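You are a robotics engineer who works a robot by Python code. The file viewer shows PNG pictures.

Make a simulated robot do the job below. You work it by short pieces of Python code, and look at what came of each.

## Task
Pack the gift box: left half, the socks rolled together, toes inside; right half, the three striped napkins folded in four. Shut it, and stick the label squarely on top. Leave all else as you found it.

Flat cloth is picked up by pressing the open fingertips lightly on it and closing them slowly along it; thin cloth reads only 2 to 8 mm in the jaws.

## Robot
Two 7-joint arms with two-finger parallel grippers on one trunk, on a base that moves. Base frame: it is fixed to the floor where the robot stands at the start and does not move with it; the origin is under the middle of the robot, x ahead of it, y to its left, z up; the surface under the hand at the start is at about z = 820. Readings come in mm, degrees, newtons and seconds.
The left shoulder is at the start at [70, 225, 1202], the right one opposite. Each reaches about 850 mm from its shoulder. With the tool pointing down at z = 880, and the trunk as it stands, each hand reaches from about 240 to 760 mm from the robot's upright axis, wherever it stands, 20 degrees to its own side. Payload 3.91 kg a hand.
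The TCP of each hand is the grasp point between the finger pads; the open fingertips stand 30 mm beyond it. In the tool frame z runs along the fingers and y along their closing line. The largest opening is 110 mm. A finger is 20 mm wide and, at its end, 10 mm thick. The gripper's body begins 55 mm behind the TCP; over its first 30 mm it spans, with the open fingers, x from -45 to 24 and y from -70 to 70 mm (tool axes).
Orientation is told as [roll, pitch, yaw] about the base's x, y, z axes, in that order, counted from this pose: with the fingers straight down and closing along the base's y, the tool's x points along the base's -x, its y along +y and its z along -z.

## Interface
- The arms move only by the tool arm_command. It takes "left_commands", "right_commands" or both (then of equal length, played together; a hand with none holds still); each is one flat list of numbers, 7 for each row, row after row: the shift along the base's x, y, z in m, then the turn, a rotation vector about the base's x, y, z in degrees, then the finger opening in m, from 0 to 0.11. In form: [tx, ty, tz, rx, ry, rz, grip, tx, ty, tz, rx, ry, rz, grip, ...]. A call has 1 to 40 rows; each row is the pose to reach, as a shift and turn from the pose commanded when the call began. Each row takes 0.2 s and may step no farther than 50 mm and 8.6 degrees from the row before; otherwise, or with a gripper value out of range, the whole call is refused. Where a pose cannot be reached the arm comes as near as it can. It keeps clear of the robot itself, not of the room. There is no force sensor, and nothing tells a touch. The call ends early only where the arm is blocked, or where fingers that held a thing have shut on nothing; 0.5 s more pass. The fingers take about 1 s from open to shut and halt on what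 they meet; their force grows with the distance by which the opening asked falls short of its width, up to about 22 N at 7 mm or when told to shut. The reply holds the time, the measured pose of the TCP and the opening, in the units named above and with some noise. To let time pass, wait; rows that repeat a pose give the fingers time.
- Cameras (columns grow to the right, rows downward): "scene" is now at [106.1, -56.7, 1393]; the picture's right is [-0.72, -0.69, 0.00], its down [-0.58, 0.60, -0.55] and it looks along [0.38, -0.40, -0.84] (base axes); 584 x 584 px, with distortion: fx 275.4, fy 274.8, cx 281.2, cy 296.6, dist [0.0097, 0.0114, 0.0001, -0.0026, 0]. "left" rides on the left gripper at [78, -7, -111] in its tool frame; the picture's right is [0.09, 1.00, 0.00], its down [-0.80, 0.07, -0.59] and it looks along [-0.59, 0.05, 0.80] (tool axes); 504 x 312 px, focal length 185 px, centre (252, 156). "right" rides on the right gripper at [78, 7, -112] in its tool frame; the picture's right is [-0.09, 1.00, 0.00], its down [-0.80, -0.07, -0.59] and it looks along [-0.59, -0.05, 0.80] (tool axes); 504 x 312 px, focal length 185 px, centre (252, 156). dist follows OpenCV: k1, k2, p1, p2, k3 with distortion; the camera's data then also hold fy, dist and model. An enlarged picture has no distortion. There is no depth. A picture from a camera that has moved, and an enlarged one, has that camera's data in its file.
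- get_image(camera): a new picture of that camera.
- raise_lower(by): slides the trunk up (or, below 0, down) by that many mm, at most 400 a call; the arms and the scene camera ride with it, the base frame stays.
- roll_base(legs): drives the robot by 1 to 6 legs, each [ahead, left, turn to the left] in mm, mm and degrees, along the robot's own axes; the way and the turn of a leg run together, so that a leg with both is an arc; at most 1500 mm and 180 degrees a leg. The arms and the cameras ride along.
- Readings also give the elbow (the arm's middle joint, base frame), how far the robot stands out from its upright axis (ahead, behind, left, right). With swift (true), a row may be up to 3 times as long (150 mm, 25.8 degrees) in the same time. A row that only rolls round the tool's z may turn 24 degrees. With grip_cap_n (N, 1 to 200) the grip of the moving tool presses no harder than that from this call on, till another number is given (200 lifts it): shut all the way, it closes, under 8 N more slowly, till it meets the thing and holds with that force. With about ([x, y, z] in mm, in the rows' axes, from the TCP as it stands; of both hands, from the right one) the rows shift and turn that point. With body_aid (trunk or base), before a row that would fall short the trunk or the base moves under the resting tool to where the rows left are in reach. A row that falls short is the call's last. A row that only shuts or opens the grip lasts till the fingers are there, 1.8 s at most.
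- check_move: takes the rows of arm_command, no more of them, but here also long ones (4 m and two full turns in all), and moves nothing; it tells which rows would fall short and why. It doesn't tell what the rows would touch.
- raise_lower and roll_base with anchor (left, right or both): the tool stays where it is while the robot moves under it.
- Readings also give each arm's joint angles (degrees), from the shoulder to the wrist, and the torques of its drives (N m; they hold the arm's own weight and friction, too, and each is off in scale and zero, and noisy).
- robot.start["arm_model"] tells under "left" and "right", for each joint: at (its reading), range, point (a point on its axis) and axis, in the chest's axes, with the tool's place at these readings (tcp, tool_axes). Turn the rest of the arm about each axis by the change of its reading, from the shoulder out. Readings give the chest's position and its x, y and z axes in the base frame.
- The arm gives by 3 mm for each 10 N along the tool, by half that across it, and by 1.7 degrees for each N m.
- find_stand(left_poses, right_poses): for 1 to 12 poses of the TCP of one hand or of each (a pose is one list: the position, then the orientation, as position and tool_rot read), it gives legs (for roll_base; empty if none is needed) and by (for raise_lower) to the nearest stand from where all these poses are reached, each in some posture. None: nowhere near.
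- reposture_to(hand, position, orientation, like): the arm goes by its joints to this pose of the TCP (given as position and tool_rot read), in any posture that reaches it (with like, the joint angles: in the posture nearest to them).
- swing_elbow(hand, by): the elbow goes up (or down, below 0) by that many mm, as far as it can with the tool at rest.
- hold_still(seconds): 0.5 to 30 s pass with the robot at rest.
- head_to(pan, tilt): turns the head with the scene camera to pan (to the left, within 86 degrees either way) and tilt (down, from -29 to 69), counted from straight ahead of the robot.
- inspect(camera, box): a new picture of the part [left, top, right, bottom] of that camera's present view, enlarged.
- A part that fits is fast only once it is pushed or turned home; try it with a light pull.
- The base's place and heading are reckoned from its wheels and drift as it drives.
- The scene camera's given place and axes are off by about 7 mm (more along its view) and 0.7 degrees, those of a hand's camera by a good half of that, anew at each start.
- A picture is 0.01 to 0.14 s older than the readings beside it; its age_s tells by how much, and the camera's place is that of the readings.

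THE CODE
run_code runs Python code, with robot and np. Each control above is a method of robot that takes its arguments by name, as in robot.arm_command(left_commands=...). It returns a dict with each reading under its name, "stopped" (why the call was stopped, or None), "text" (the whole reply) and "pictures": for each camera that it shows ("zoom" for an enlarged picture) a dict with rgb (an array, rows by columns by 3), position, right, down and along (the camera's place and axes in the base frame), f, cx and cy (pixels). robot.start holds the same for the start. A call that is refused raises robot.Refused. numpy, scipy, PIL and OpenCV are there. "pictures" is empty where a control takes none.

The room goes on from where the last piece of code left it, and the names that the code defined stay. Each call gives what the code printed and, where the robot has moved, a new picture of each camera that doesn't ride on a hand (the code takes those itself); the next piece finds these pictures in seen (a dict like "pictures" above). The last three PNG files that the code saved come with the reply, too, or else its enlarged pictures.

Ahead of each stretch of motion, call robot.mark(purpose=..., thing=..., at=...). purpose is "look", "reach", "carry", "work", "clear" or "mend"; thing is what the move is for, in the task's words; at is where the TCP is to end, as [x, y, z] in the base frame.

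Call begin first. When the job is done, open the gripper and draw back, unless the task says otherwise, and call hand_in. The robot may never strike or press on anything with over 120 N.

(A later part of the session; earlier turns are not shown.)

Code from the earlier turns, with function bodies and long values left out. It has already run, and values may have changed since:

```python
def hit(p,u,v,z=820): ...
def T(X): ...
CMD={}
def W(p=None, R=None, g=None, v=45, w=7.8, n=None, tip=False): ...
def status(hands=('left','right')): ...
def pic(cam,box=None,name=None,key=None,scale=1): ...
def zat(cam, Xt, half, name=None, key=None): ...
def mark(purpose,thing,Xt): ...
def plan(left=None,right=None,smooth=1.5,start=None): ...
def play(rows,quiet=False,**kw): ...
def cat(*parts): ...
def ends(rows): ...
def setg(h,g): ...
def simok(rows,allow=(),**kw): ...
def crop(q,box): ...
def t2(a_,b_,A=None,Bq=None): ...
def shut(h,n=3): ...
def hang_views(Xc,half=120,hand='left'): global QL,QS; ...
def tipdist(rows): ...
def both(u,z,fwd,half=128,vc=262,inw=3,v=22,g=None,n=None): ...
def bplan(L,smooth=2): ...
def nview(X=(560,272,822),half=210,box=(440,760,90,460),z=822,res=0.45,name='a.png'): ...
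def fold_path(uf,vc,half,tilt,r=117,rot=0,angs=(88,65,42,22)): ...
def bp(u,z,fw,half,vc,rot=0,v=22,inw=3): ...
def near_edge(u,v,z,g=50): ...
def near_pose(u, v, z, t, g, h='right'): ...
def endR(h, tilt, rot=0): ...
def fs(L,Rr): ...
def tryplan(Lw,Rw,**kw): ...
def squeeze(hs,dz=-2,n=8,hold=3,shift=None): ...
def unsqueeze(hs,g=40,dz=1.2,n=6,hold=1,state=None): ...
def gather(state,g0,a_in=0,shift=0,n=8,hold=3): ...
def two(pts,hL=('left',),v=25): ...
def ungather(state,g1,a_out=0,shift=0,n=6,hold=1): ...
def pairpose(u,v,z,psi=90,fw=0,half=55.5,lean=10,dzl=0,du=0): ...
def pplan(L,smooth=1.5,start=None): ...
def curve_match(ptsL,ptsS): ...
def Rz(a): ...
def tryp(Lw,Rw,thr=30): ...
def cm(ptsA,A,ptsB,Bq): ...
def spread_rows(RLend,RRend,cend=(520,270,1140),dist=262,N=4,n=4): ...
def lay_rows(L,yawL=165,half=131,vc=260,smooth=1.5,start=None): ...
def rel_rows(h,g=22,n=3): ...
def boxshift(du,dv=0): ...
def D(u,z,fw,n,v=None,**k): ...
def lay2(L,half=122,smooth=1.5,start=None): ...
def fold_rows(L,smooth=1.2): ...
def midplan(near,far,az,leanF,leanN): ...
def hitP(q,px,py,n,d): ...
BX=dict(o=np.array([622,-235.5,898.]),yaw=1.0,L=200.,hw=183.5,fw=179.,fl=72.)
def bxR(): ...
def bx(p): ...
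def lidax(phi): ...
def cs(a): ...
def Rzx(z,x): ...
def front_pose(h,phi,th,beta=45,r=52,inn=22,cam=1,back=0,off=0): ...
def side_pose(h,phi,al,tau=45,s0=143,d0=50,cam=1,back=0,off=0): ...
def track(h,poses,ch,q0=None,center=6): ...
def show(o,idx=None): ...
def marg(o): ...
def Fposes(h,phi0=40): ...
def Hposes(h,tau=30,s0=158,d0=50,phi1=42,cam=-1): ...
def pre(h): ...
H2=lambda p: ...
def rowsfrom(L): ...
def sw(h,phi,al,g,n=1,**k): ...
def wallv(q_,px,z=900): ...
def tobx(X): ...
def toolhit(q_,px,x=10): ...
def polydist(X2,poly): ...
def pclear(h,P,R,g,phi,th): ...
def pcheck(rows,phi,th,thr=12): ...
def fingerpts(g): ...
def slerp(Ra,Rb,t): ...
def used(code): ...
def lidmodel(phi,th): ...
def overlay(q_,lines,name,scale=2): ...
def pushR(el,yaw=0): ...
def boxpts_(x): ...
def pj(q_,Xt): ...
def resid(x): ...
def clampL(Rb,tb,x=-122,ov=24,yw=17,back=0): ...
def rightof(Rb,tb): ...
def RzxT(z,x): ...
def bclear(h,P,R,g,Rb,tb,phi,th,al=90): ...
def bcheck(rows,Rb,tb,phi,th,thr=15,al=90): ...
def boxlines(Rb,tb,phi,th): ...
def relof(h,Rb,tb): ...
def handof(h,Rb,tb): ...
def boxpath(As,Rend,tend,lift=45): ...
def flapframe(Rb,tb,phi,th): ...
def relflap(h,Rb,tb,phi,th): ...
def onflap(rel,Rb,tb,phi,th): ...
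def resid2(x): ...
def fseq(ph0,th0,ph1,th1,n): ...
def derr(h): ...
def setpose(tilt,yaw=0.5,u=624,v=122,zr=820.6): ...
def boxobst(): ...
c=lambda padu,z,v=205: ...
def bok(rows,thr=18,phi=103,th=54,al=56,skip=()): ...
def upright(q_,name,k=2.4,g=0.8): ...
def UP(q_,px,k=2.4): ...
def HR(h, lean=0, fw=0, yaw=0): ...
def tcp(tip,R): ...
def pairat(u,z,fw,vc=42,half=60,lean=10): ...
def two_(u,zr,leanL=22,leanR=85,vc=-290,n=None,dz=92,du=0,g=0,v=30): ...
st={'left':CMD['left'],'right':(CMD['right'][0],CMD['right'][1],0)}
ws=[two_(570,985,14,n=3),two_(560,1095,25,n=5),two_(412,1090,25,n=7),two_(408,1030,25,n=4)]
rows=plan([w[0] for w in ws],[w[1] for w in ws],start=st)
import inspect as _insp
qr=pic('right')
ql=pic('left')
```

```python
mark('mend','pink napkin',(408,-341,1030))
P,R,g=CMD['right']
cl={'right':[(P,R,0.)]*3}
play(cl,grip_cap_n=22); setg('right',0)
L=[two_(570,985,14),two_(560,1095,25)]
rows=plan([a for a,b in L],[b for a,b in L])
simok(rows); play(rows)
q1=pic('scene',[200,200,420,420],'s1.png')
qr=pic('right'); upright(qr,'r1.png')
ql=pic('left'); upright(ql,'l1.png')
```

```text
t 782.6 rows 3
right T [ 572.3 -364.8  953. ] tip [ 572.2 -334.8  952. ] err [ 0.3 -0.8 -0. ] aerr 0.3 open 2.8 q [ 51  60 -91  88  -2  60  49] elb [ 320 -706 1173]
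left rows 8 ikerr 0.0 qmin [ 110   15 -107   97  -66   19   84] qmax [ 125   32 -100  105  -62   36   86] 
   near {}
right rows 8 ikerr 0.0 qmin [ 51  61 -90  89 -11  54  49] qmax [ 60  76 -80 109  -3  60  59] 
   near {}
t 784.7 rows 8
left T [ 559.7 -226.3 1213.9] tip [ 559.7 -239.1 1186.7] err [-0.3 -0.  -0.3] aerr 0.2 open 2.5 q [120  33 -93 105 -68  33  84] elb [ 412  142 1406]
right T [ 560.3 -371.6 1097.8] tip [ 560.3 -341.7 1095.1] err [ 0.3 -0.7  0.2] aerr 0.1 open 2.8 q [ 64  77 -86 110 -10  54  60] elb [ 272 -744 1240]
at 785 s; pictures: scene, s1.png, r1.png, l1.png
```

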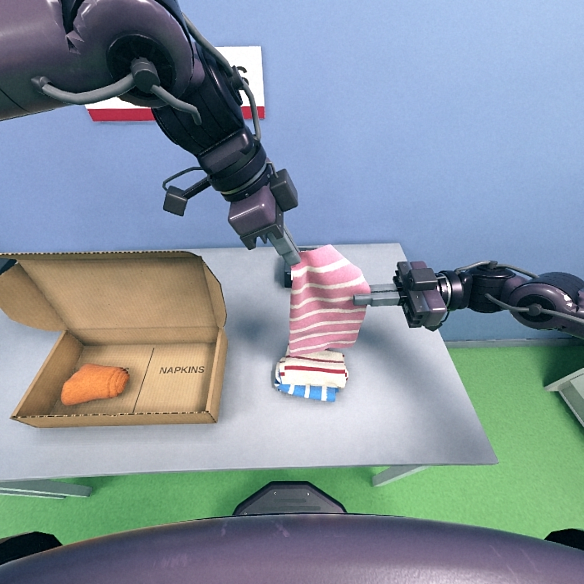

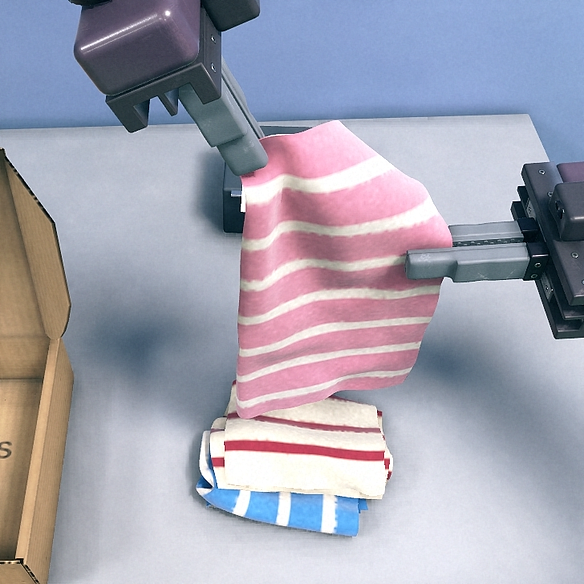

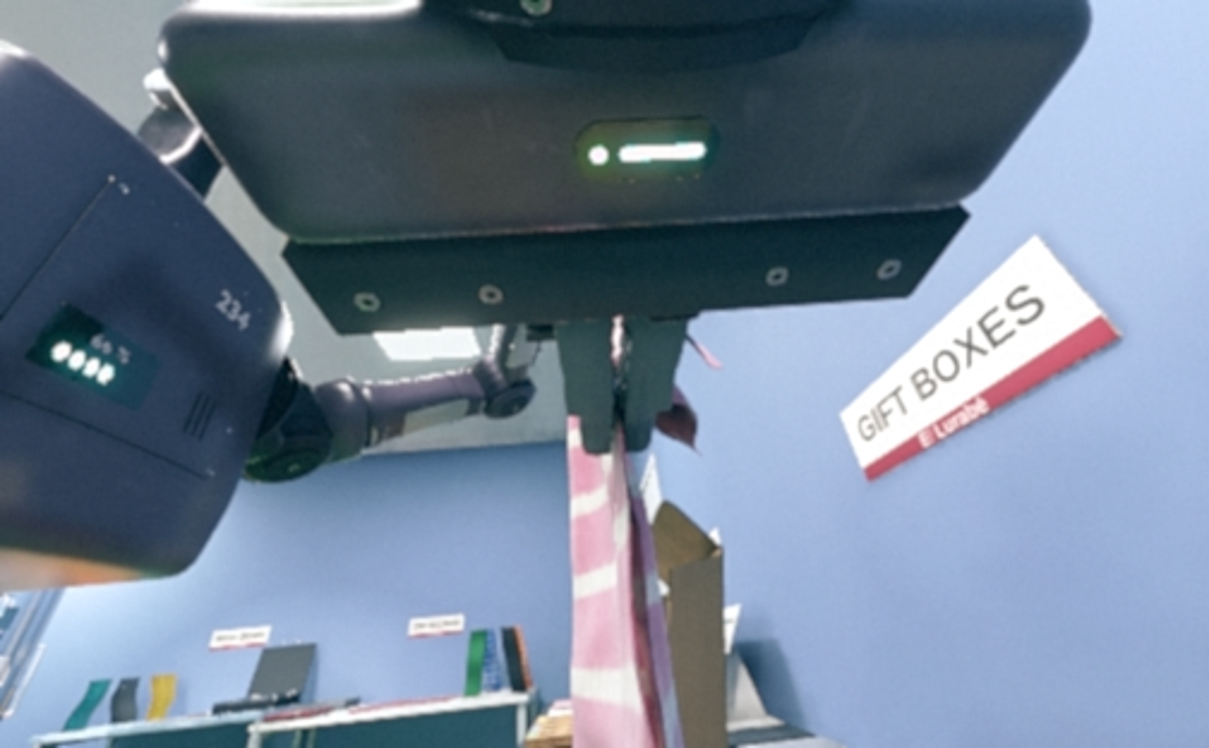

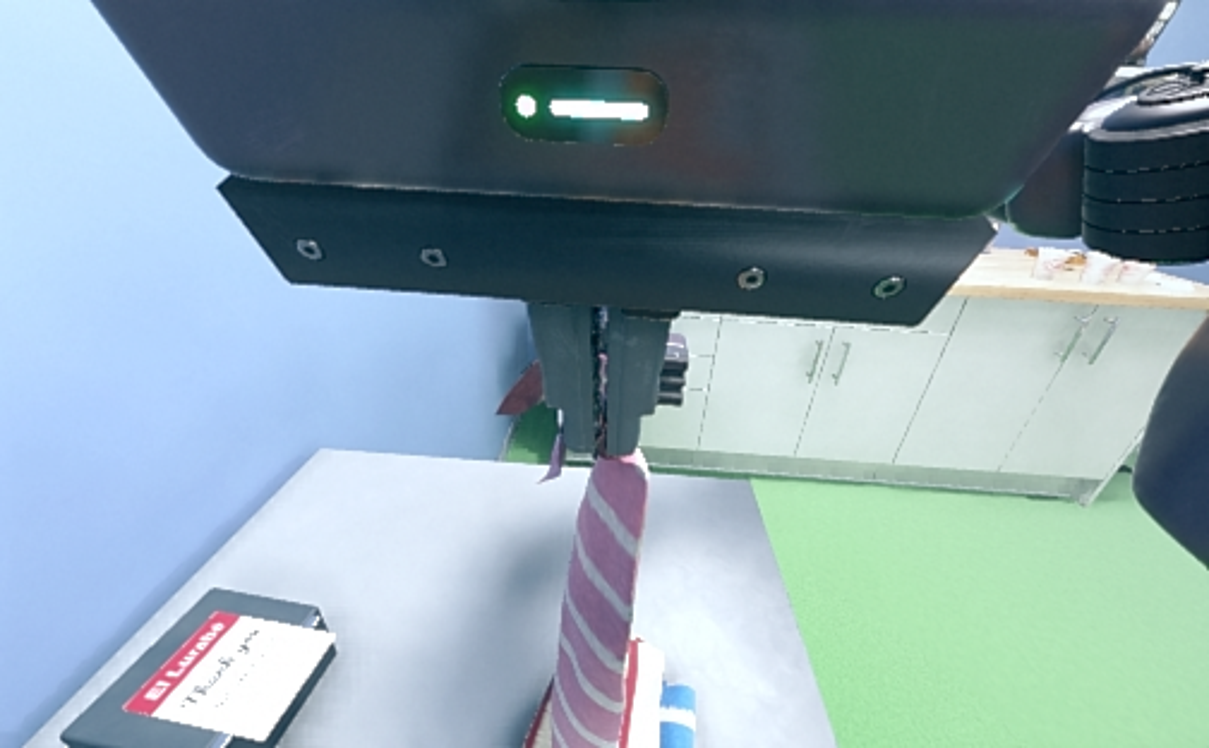

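```python
mark('mend','pink napkin',(408,-371,1032))
L=[two_(415,1092,25,v=24),two_(406,1032,25,v=20)]
rows=plan([a for a,b in L],[b for a,b in L])
simok(rows); play(rows)
QS=pic('scene',[190,230,440,480],'s1.png')
QR=pic('right'); upright(QR,'r1.png')
QL=pic('left'); upright(QL,'l1.png')
```

```text
left rows 11 ikerr 0.0 qmin [119  33 -95 106 -67  22  85] qmax [126  41 -87 139 -58  34 111] 
   near {}
right rows 11 ikerr 0.0 qmin [ 46  78 -91 111  -9  50  41] qmax [ 63  98 -85 133  -5  54  60] 
   near {}
t 788.3 rows 11
left T [ 405.4 -226.2 1151.7] tip [ 405.3 -238.9 1124.5] err [-0.6  0.1  0.5] aerr 0.3 open 2.5 q [114  41 -84 139 -63  21 110] elb [ 401  178 1374]
right T [ 405.7 -371.1 1034.5] tip [ 405.7 -341.2 1031.9] err [-0.3 -0.2 -0.1] aerr 0.0 open 2.8 q [ 49  93 -94 129  -5  50  40] elb [ 197 -757 1271]
at 789 s; pictures: scene, s1.png, r1.png, l1.png
```

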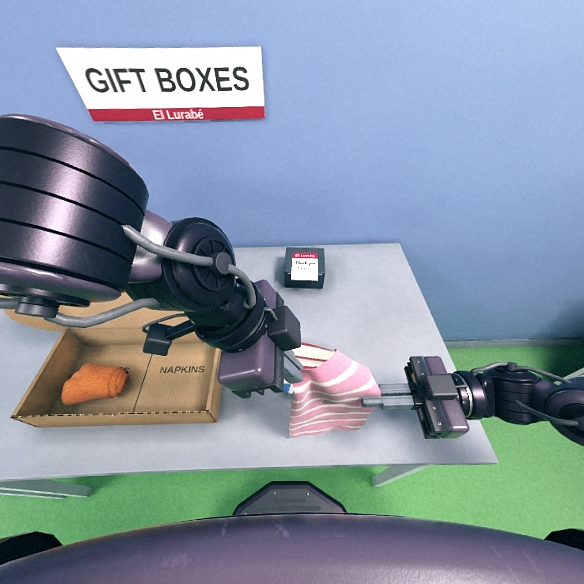

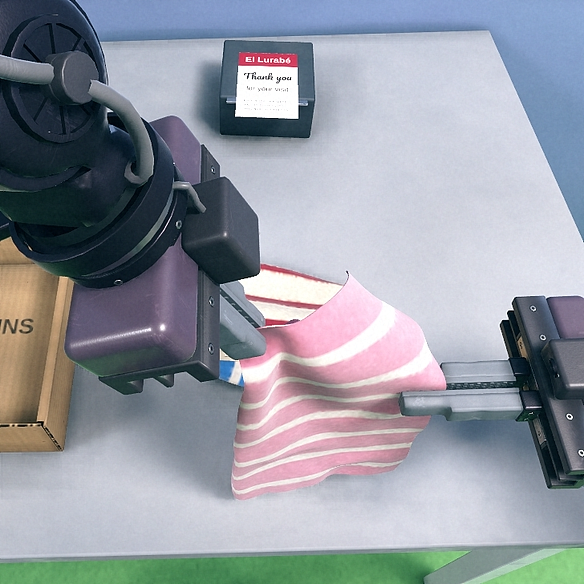

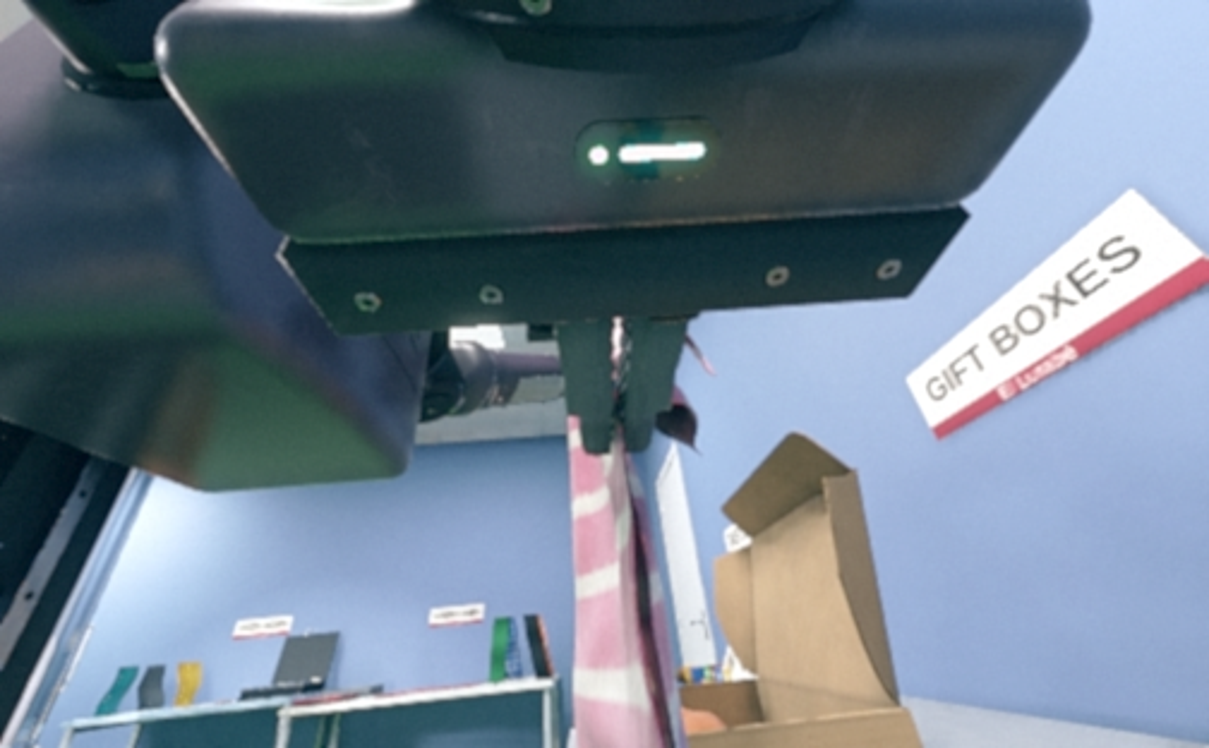

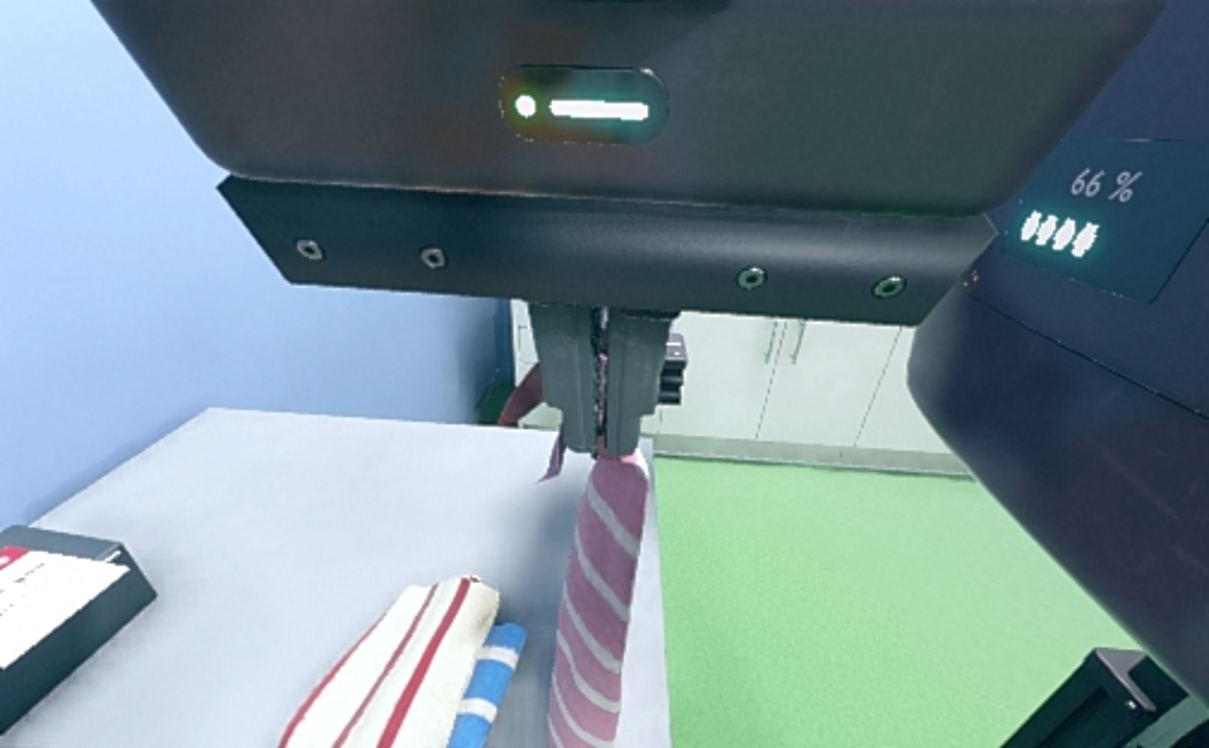

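```python
for px in [(233,498),(330,477),(400,463)]:
    print(px,[np.round(T(hit(QS,*px,z)),0) for z in (822,835,850)])
q=pic('scene',[280,390,390,450],'s2.png')
```

```text
(233, 498) [array([ 385., -231.,  822.]), array([ 382., -230.,  835.]), array([ 379., -230.,  850.])]
(330, 477) [array([ 402., -320.,  822.]), array([ 399., -318.,  835.]), array([ 396., -316.,  850.])]
(400, 463) [array([ 414., -386.,  822.]), array([ 411., -383.,  835.]), array([ 407., -379.,  850.])]
at 790 s; pictures: s2.png
```

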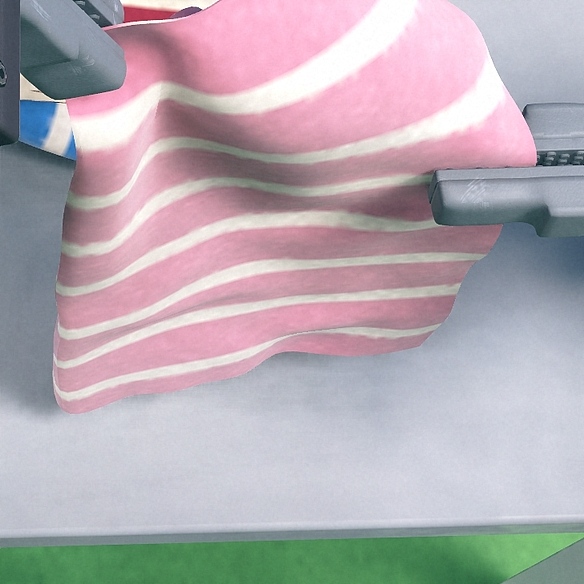

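```python
mark('mend','pink napkin',(535,-371,928))
L=[two_(412,1018,25,v=12),two_(436,996,25,du=8,dz=91,v=14),two_(480,962,25,du=25,dz=88,v=18),two_(535,925,25,du=50,dz=76,v=18)]
rows=plan([a for a,b in L],[b for a,b in L])
simok(rows); play(rows)
QS=pic('scene',[230,280,400,450],'s1.png')
QL=pic('left'); upright(QL,'l1.png')
```

```text
left rows 15 ikerr 0.0 qmin [  99   31 -103  102  -63   13   74] qmax [114  41 -86 138 -56  20 109] 
   near {}
right rows 15 ikerr 0.0 qmin [ 43  63 -94  91 -10  50  39] qmax [ 48  91 -85 127  -5  58  41] 
   near {('cam', 'table'): (8, 14)}
t 793.2 rows 15
left T [ 584.7 -225.6 1028.1] tip [ 584.6 -238.3 1000.9] err [-0.3  0.7 -0.1] aerr 0.3 open 2.5 q [  99   32 -103  103  -56   14   74] elb [ 446  139 1316]
right T [ 534.6 -371.4  928.2] tip [ 534.6 -341.5  925.5] err [-0.4 -0.5  0.6] aerr 0.1 open 2.8 q [ 52  64 -97  93   0  57  45] elb [ 308 -716 1183]
at 794 s; pictures: scene, s1.png, l1.png
```

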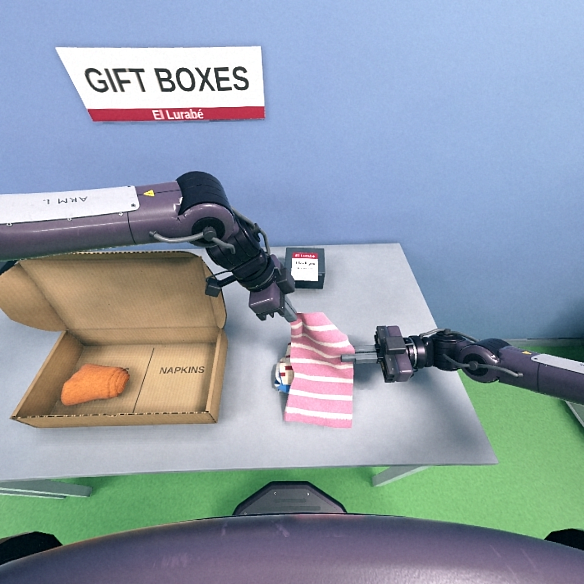

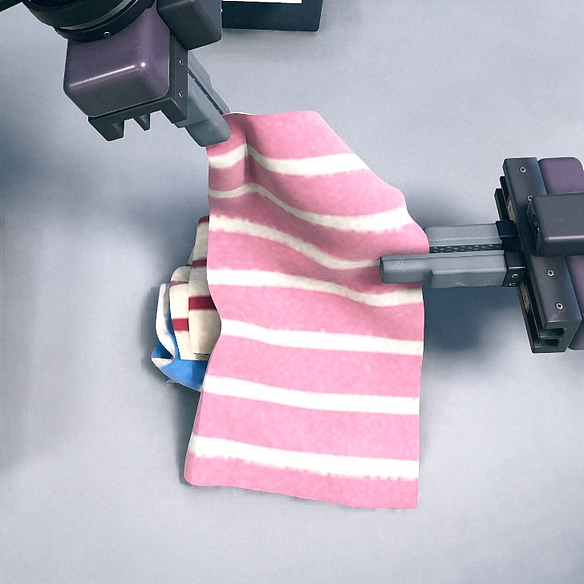

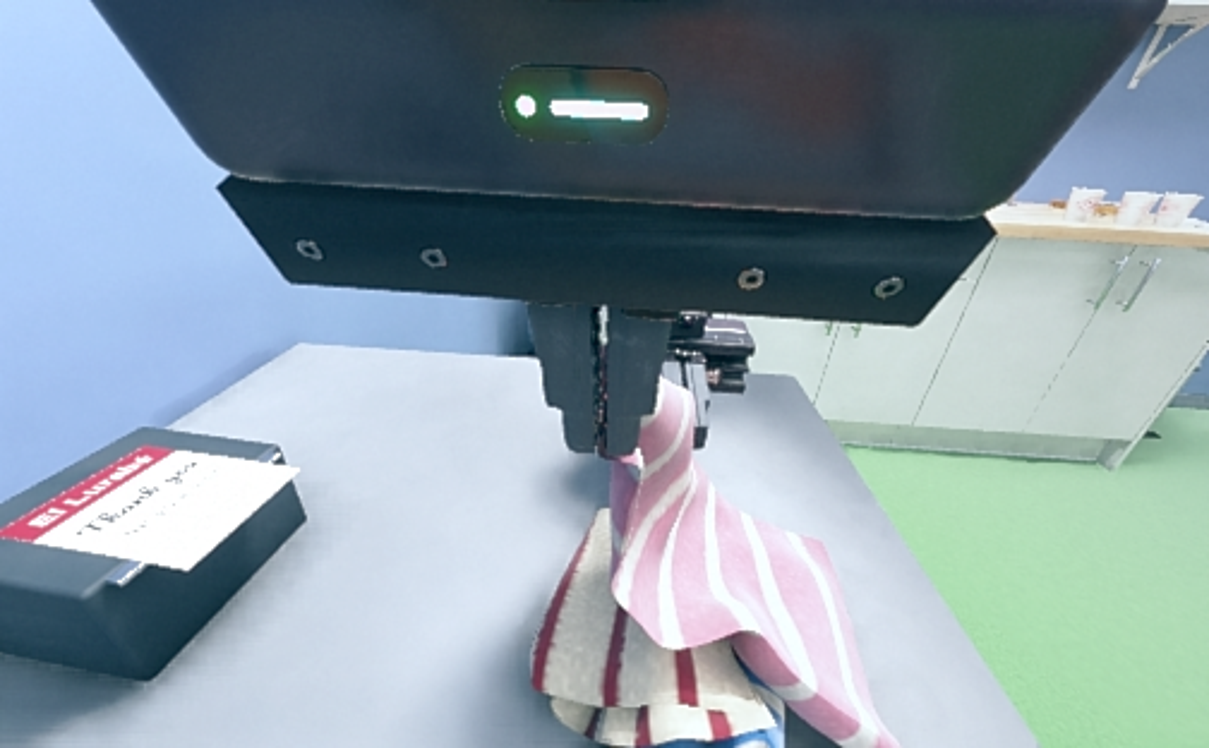

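```python
mark('clear','pink napkin',(535,-440,960))
r1=plan([W(n=3)],[W(g=26,n=3)])
e=ends(r1)
r2=plan([W((600,-243,985),HR('left',18,0),0,tip=True,n=3),W((668,-252,895),HR('left',6,8),0,tip=True,n=6)],
        [W((535,-400,930),HR('right',85,0),26,tip=True,n=3),W((520,-430,985),HR('right',50,0),30,tip=True,n=6)],start=e)
rows=cat(r1,r2)
simok(rows); bok(rows); 
print([ (round(r[2],1)) for r in rows['right']],[ (round(r[2],1)) for r in rows['left']])
```

```text
left rows 16 ikerr 0.0 qmin [  91    6 -111   72  -62    2   66] qmax [  99   32 -101  102  -56   13   74] 
   near {}
right rows 16 ikerr 0.0 qmin [ 48  63 -96  90 -49  35  35] qmax [ 72  83 -87 113  -1  64  45] 
   near {('cam', 'table'): (8, 0)}
('left', 0, {('cam', 'sideR'): 9})
('left', 1, {('cam', 'sideR'): 9})
('left', 2, {('cam', 'sideR'): 9})
('left', 3, {('cam', 'sideR'): 9})
('left', 4, {('cam', 'sideR'): 9})
('left', 5, {('cam', 'sideR'): 9})
('left', 6, {('cam', 'sideR'): 11})
('left', 7, {('cam', 'sideR'): 12})
('left', 8, {('cam', 'sideR'): 10})
('left', 9, {('cam', 'sideR'): 8})
Traceback (most recent call last):
  File "code329", line 8, in <module>
    simok(rows); bok(rows);
                 ~~~^^^^^^
  File "code306", line 8, in bok
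    if bad: print(*bad[:10],sep='\n'); raise RuntimeError('box clearance')
                                       ^^^^^^^^^^^^^^^^^^^^^^^^^^^^^^^^^^^
RuntimeError: box clearance
at 794 s; pictures: scene
```

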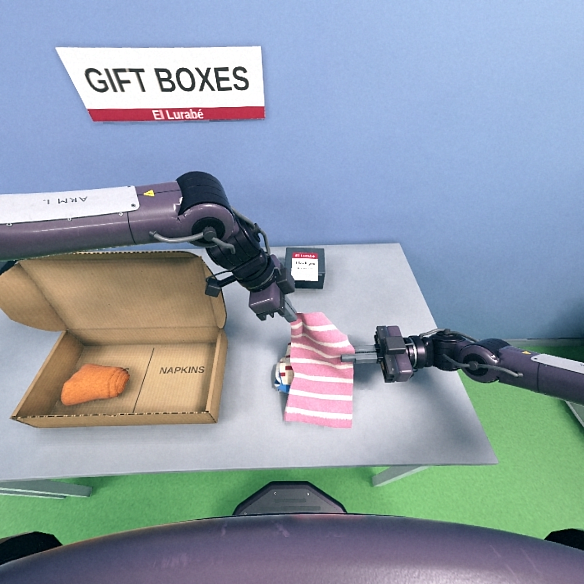

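```python
r1=plan([W((585,-246,1000),HR('left',8,0),0,tip=True,n=3)],[W(g=26,n=3)])
e=ends(r1)
r2=plan([W((604,-254,980),HR('left',0,0),0,tip=True,n=3),W((668,-258,895),HR('left',-3,8),0,tip=True,n=6)],
        [W((535,-400,932),HR('right',85,0),26,tip=True,n=3),W((520,-430,985),HR('right',50,0),30,tip=True,n=6)],start=e)
rows=cat(r1,r2)
simok(rows)
for i,(P,R,g) in enumerate(rows['left']): print(i,min((round(v),k) for k,v in bclear('left',P,R,g,bxR(),BX['o'],103,54,56).items()),round(g,1),round(rows['right'][i][2],1))
```

```text
left rows 16 ikerr 0.0 qmin [  94   -5 -119   64  -67    7   71] qmax [ 108   30 -103  102  -58   20   81] 
   near {}
right rows 16 ikerr 0.0 qmin [ 48  63 -96  90 -49  35  35] qmax [ 71  83 -87 113  -1  64  45] 
   near {('cam', 'table'): (8, 0)}
0 (11, ('cam', 'sideR')) 0.0 0.0
1 (21, ('cam', 'sideR')) 0.0 9.1
2 (36, ('cam', 'sideR')) 0.0 16.9
3 (48, ('cam', 'sideR')) 0.0 26.0
4 (53, ('cam', 'sideR')) 0.0 26.0
5 (55, ('cam', 'sideR')) 0.0 26.0
6 (59, ('cam', 'sideR')) 0.0 26.0
7 (65, ('cam', 'sideR')) 0.0 26.0
8 (68, ('cam', 'sideR')) 0.0 26.2
9 (63, ('cam', 'sideR')) 0.0 26.7
10 (58, ('cam', 'sideR')) 0.0 27.3
11 (56, ('cam', 'sideR')) 0.0 28.0
12 (56, ('cam', 'sideR')) 0.0 28.6
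13 (58, ('cam', 'sideR')) 0.0 29.2
14 (60, ('cam', 'sideR')) 0.0 29.8
15 (62, ('cam', 'sideR')) 0.0 30.0
at 794 s; pictures: scene
```

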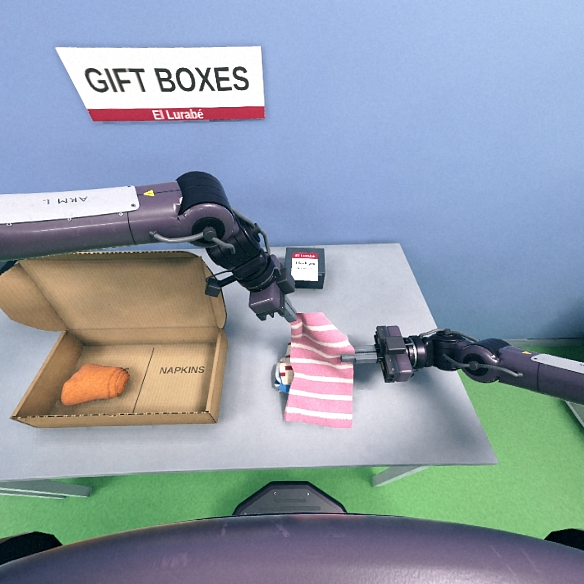

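```python
mark('mend','pink napkin',(664,-258,925))
play(rows)
QS=pic('scene',[230,280,400,450],'s1.png')
QL=pic('left'); upright(QL,'l1.png')
QR=pic('right'); upright(QR,'r1.png')
```

```text
t 798.5 rows 16
left T [ 663.5 -259.6  924.9] tip [ 667.7 -258.1  895.2] err [-0.3 -0.   0.2] aerr 0.2 open 2.5 q [  97   -5 -120   67  -64    9   74] elb [ 482  -45 1302]
right T [ 520.3 -452.8 1005. ] tip [ 520.4 -429.8  985.8] err [0.3 0.2 0.7] aerr 0.1 open 28.8 q [  84   84 -100  114  -47   35   38] elb [ 245 -752 1268]
at 799 s; pictures: scene, s1.png, l1.png, r1.png
```

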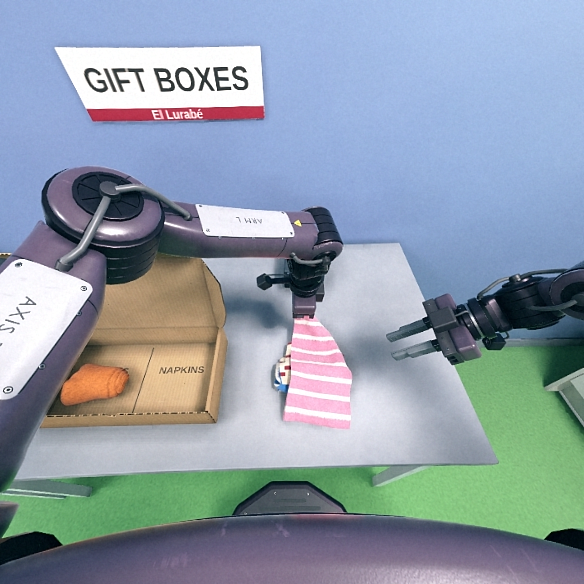

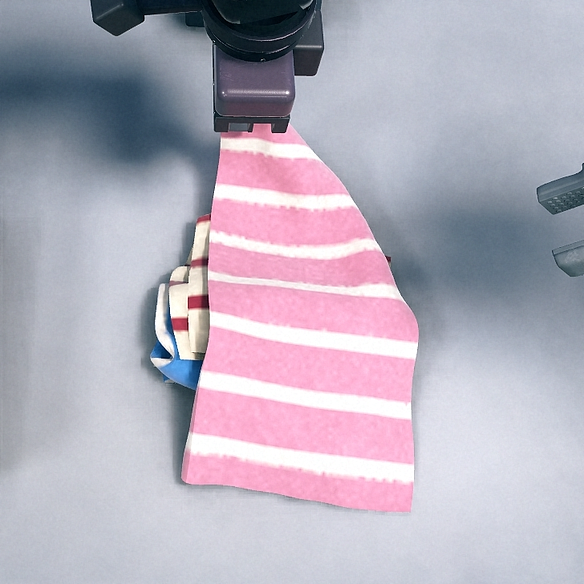

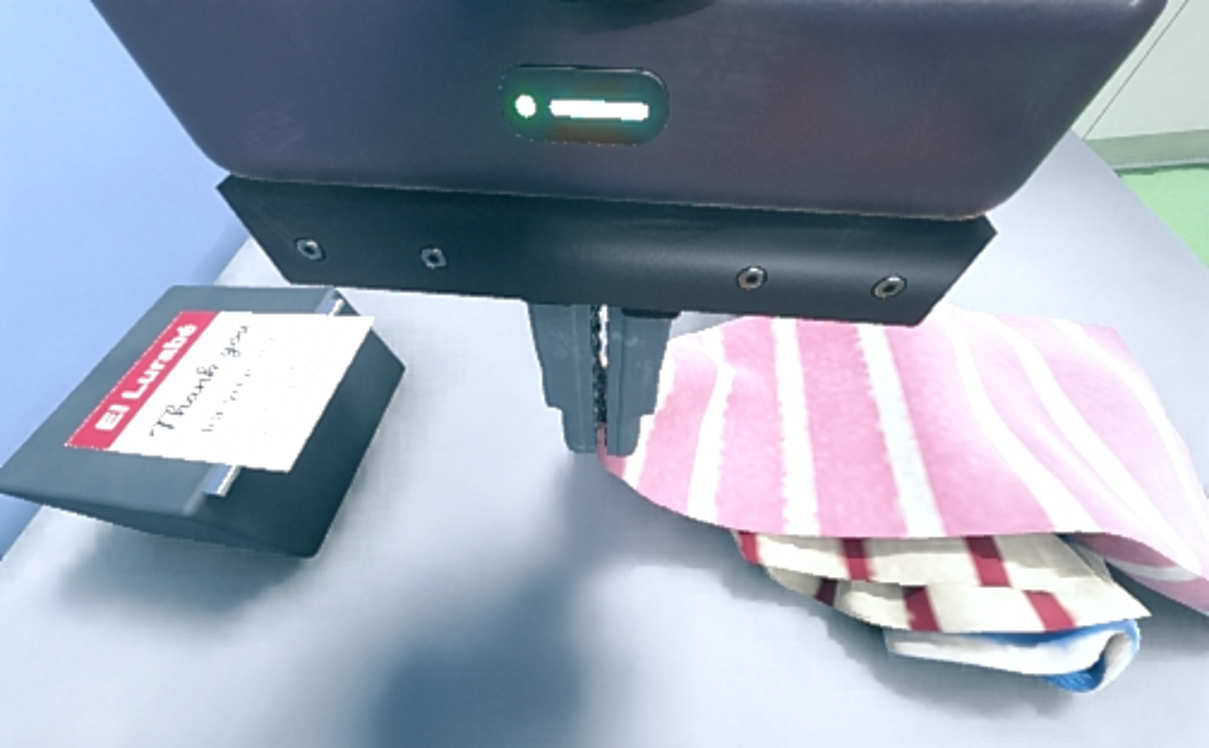

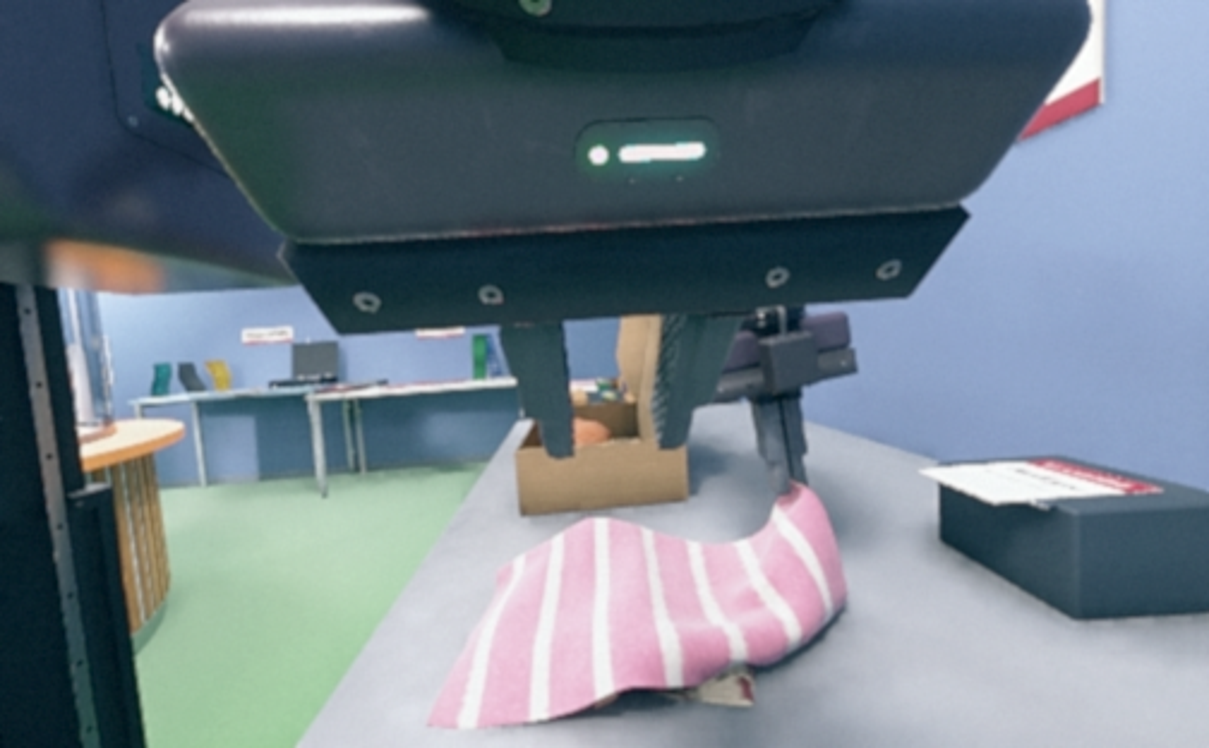

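```python
for px in [(182,483),(411,512),(190,440),(412,470),(300,500)]:
    print(px,[np.round(T(hit(QS,*px,z)),0) for z in (821,826)])
print(t2(UP(QR,(428,726)),(411,512),QR,QS))
qa=zat('scene',(415,-235,822),30,'s2.png'); qb=zat('scene',(405,-375,822),30,'s3.png')
```

```text
(182, 483) [array([ 431., -217.,  821.]), array([ 429., -217.,  826.])]
(411, 512) [array([ 413., -362.,  821.]), array([ 412., -361.,  826.])]
(190, 440) [array([ 458., -222.,  821.]), array([ 456., -222.,  826.])]
(412, 470) [array([ 438., -366.,  821.]), array([ 437., -365.,  826.])]
(300, 500) [array([ 420., -292.,  821.]), array([ 419., -292.,  826.])]
(array([ 414.4, -360.7,  821.7]), [1.9, 1.9])
at 799 s; pictures: s2.png, s3.png
```

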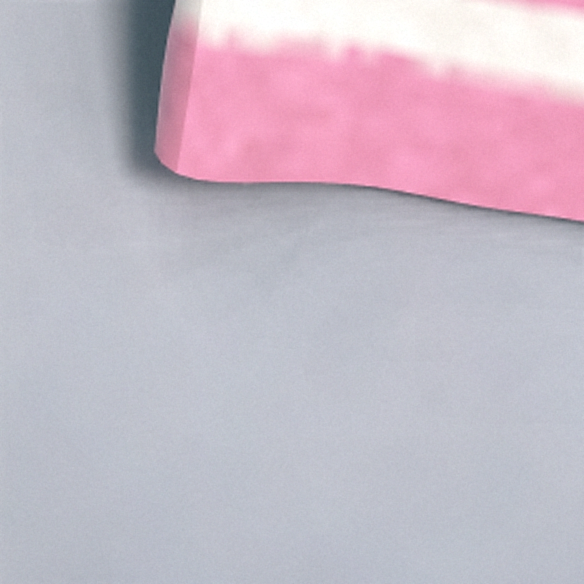

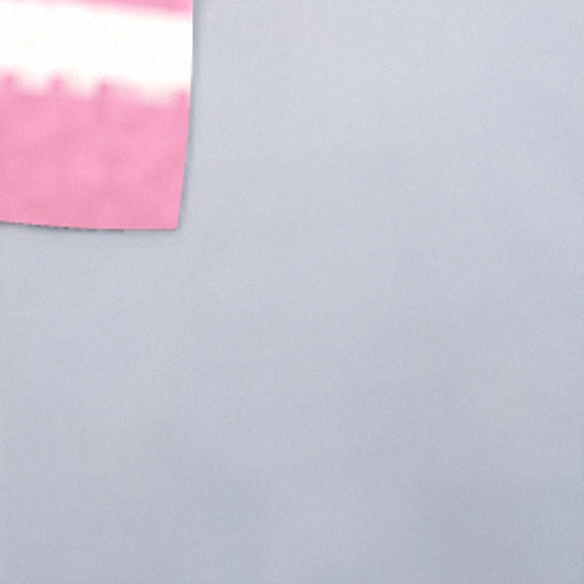

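```python
qa=zat('right',(440,-360,822),50); upright(qa,'r2.png',k=2)
qb=zat('right',(540,-365,835),70); upright(qb,'r3.png',k=2)
```

```text
at 799 s; pictures: r2.png, r3.png
```

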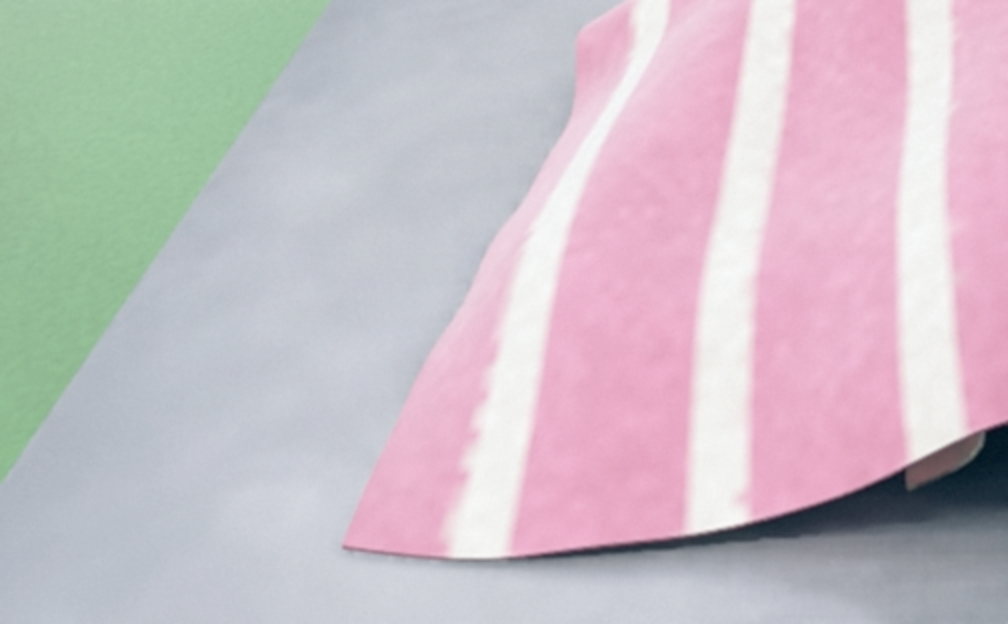

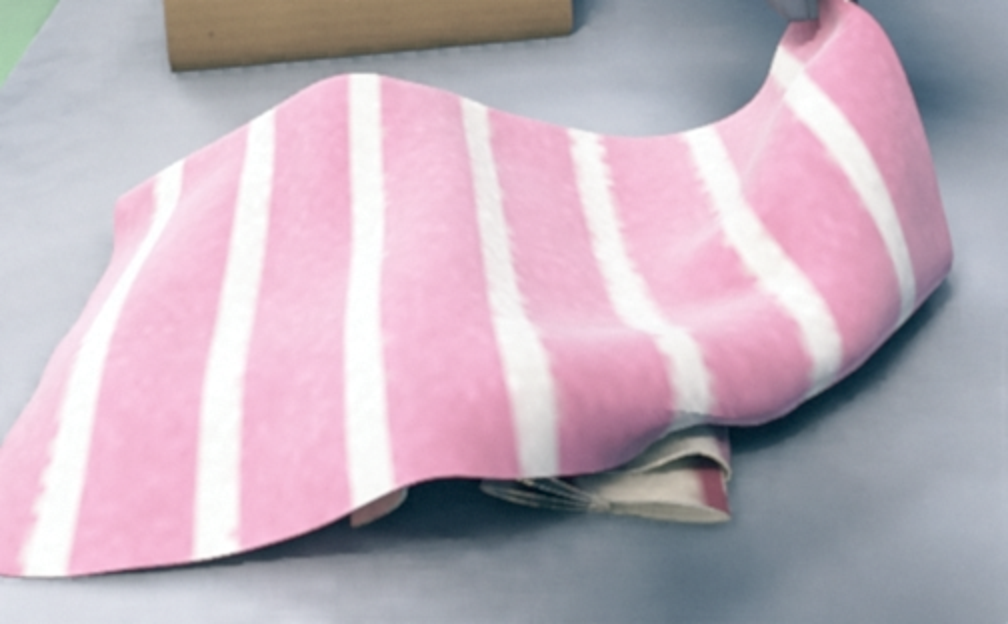

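```python
mark('clear','pink napkin',(670,-258,950))
yaw=-7
def edge_pt(v): return 431+(v+217)*(18/145)
gL,gR=30,38
cL=np.array([edge_pt(-229)-8+gL/2,-229-0.9,0]); cR=np.array([edge_pt(-334)-8+gR/2,-334-1.3,0])
RL_,RR_=HR('left',10,0,yaw),HR('right',10,0,yaw)
print(cL,cR,np.linalg.norm(cL-cR))
r1=plan([W((680,-258,872),HR('left',-3,8),0,tip=True,n=3)],None)
r2=plan([W(g=24,n=3)],None,start=ends(r1))
play(cat(r1,r2)) if (simok(cat(r1,r2)) and bok(cat(r1,r2)) is None) else None
mark('reach','pink napkin',cL+[0,0,852])
rows=plan([W((672,-258,925),HR('left',-3,5),26,tip=True,n=3),W((520,-245,945),HR('left',3,0,-3),gL,tip=True,n=5),W(cL+[3,0,895],RL_,gL,tip=True,n=4),W(cL+[0,0,868],RL_,gL,tip=True,n=3)],
          [W(n=3),W((450,-385,945),HR('right',25,0,-3),gR,tip=True,n=5),W(cR+[0,-3,895],RR_,gR,tip=True,n=4),W(cR+[0,0,868],RR_,gR,tip=True,n=3)])
simok(rows); bok(rows); play(rows)
QS=pic('scene',[230,300,400,470],'s1.png')
QL=pic('left'); upright(QL,'l1.png')
QR=pic('right'); upright(QR,'r1.png')
```

```text
[ 436.51 -229.9     0.  ] [ 427.48 -335.3     0.  ] 105.78649194824364
left rows 10 ikerr 0.0 qmin [  87   -6 -119   56  -69    1   63] qmax [  95   -5 -112   64  -65    8   71] 
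   near {}
t 800.8 rows 10
left T [ 675.6 -259.8  901.7] tip [ 679.9 -258.2  872. ] err [-0.2 -0.2  0. ] aerr 0.3 open 21.7 q [  93   -7 -122   61  -62   10   71] elb [ 481  -57 1284]
left rows 17 ikerr 0.0 qmin [  87   -7 -120   59  -71  -11   67] qmax [ 102   21 -111  118  -59   11   89] 
   near {}
right rows 17 ikerr 0.0 qmin [  77   48 -104  113  -69  -21   37] qmax [ 83  83 -92 135 -47  35  85] 
   near {}
t 805.3 rows 17
left T [ 436.8 -225.4  898.1] tip [ 436.1 -230.7  868.6] err [-0.4 -0.7  0.6] aerr 0.2 open 29.8 q [  91   20 -116  117  -56  -10   86] elb [ 473   81 1274]
right T [ 426.7 -340.5  897.9] tip [ 427.3 -335.2  868.4] err [-0.2 -0.   0.4] aerr 0.3 open 37.8 q [  79   48 -106  129  -64  -20   83] elb [ 402 -665 1229]
at 805 s; pictures: scene, s1.png, l1.png, r1.png
```

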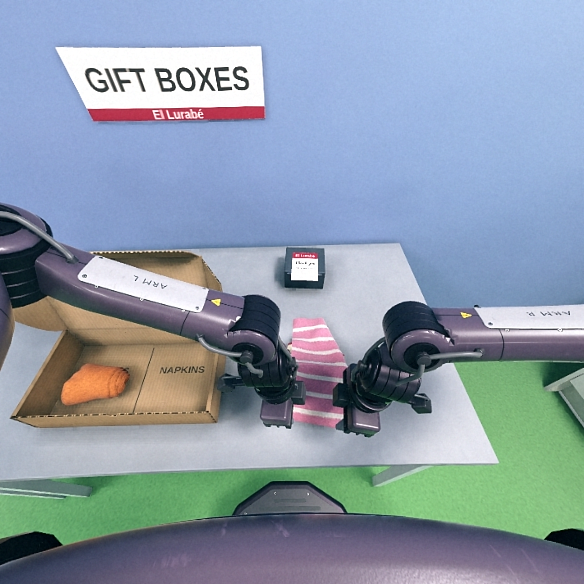

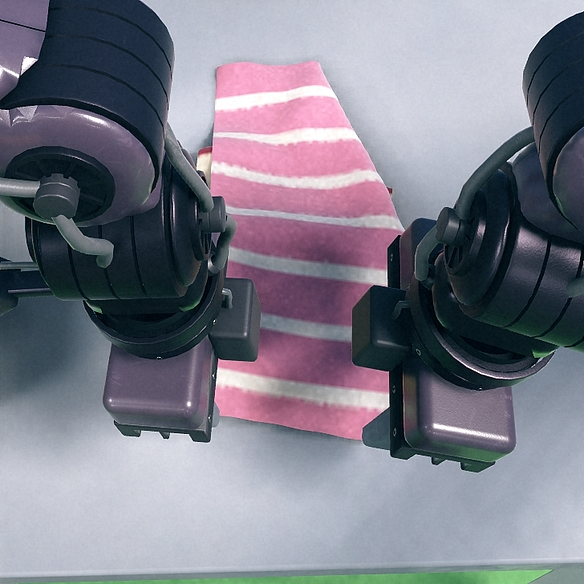

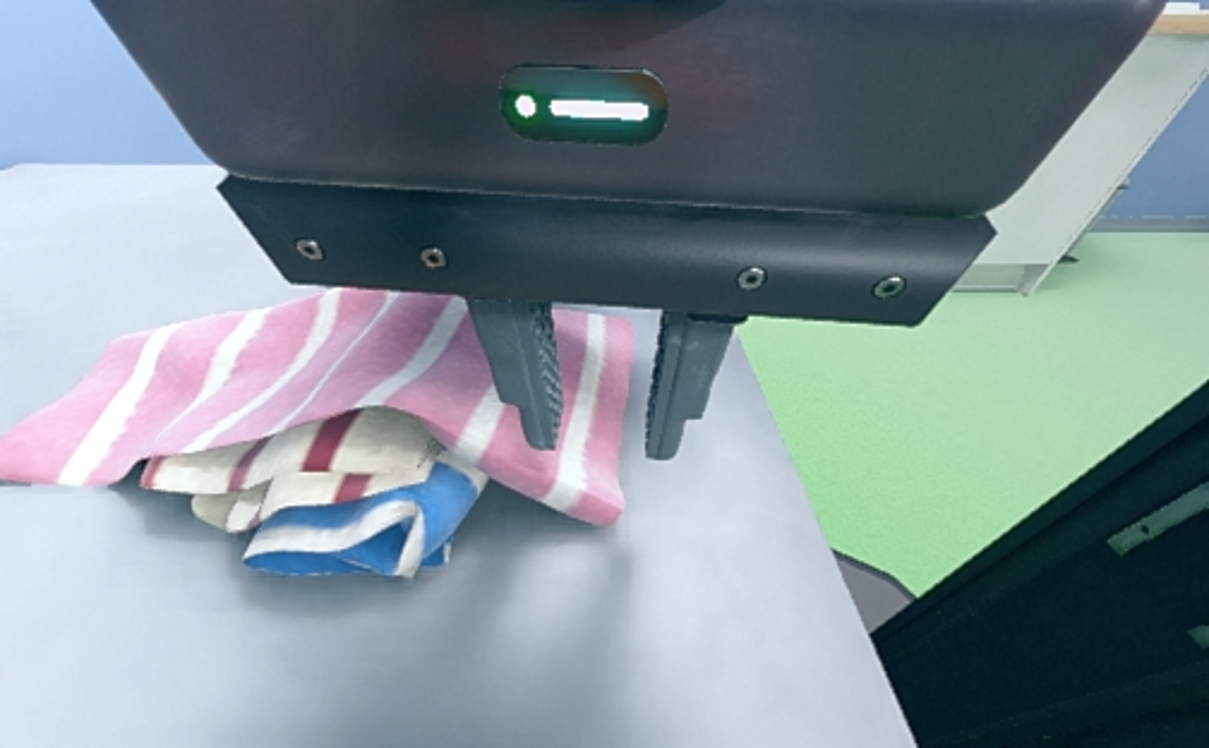

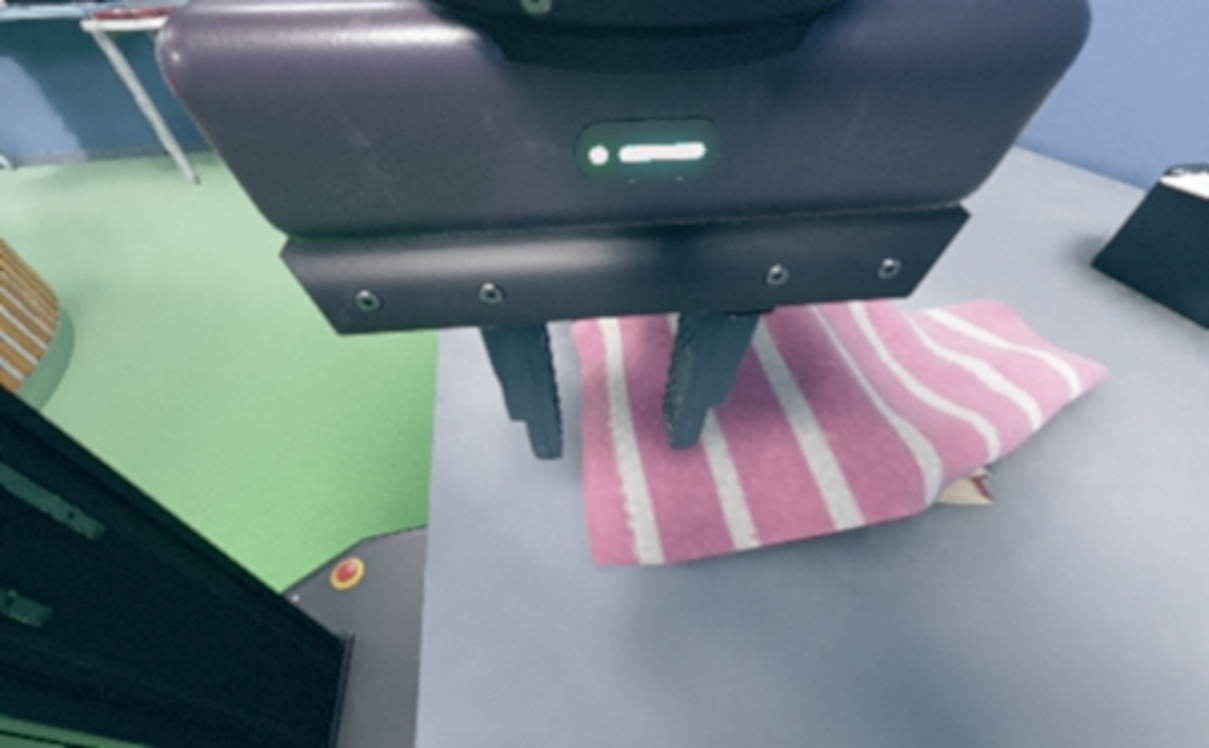

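```python
print(T(hit(QL,*UP(QL,(620,518)),826)).round(), T(hit(QL,*UP(QL,(622,470)),824)).round(), T(hit(QR,*UP(QR,(595,564)),821)).round(),T(hit(QR,*UP(QR,(583,490)),821)).round())
mark('mend','pink napkin',cL+[0,0,851])
dn=plan([W(cL+[0,0,835],RL_,gL,tip=True,n=3),W(cL+[0,0,821.3],RL_,gL,tip=True,n=3)],[W(cR+[0,0,835],RR_,gR,tip=True,n=3),W(cR+[0,0,821.3],RR_,gR,tip=True,n=3)])
simok(dn); bok(dn); play(dn)
QL=pic('left'); upright(QL,'l1.png')
QR=pic('right'); upright(QR,'r1.png')
```

```text
[ 430. -221.  826.] [ 427. -245.  824.] [ 414. -362.  821.] [ 415. -328.  821.]
left rows 8 ikerr 0.0 qmin [  77   20 -115  110  -60  -18   76] qmax [  89   22 -110  116  -57  -11   84] 
   near {('finger', 'table'): (2, 7)}
right rows 8 ikerr 0.0 qmin [  68   48 -106  122  -64  -26   74] qmax [  78   48 -104  128  -60  -21   82] 
   near {('finger', 'table'): (2, 7)}
t 807.2 rows 8
left T [ 437.1 -225.1  852.8] tip [ 436.4 -230.4  823.3] err [-0.1 -0.4  2. ] aerr 0.2 open 29.8 q [  86   18 -120  112  -51  -13   81] elb [ 474   72 1249]
right T [ 426.5 -340.5  852.7] tip [ 427.1 -335.4  823.1] err [-0.4 -0.   1.9] aerr 0.2 open 38.1 q [  73   46 -109  123  -58  -25   77] elb [ 401 -659 1207]
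at 807 s; pictures: scene, l1.png, r1.png
```

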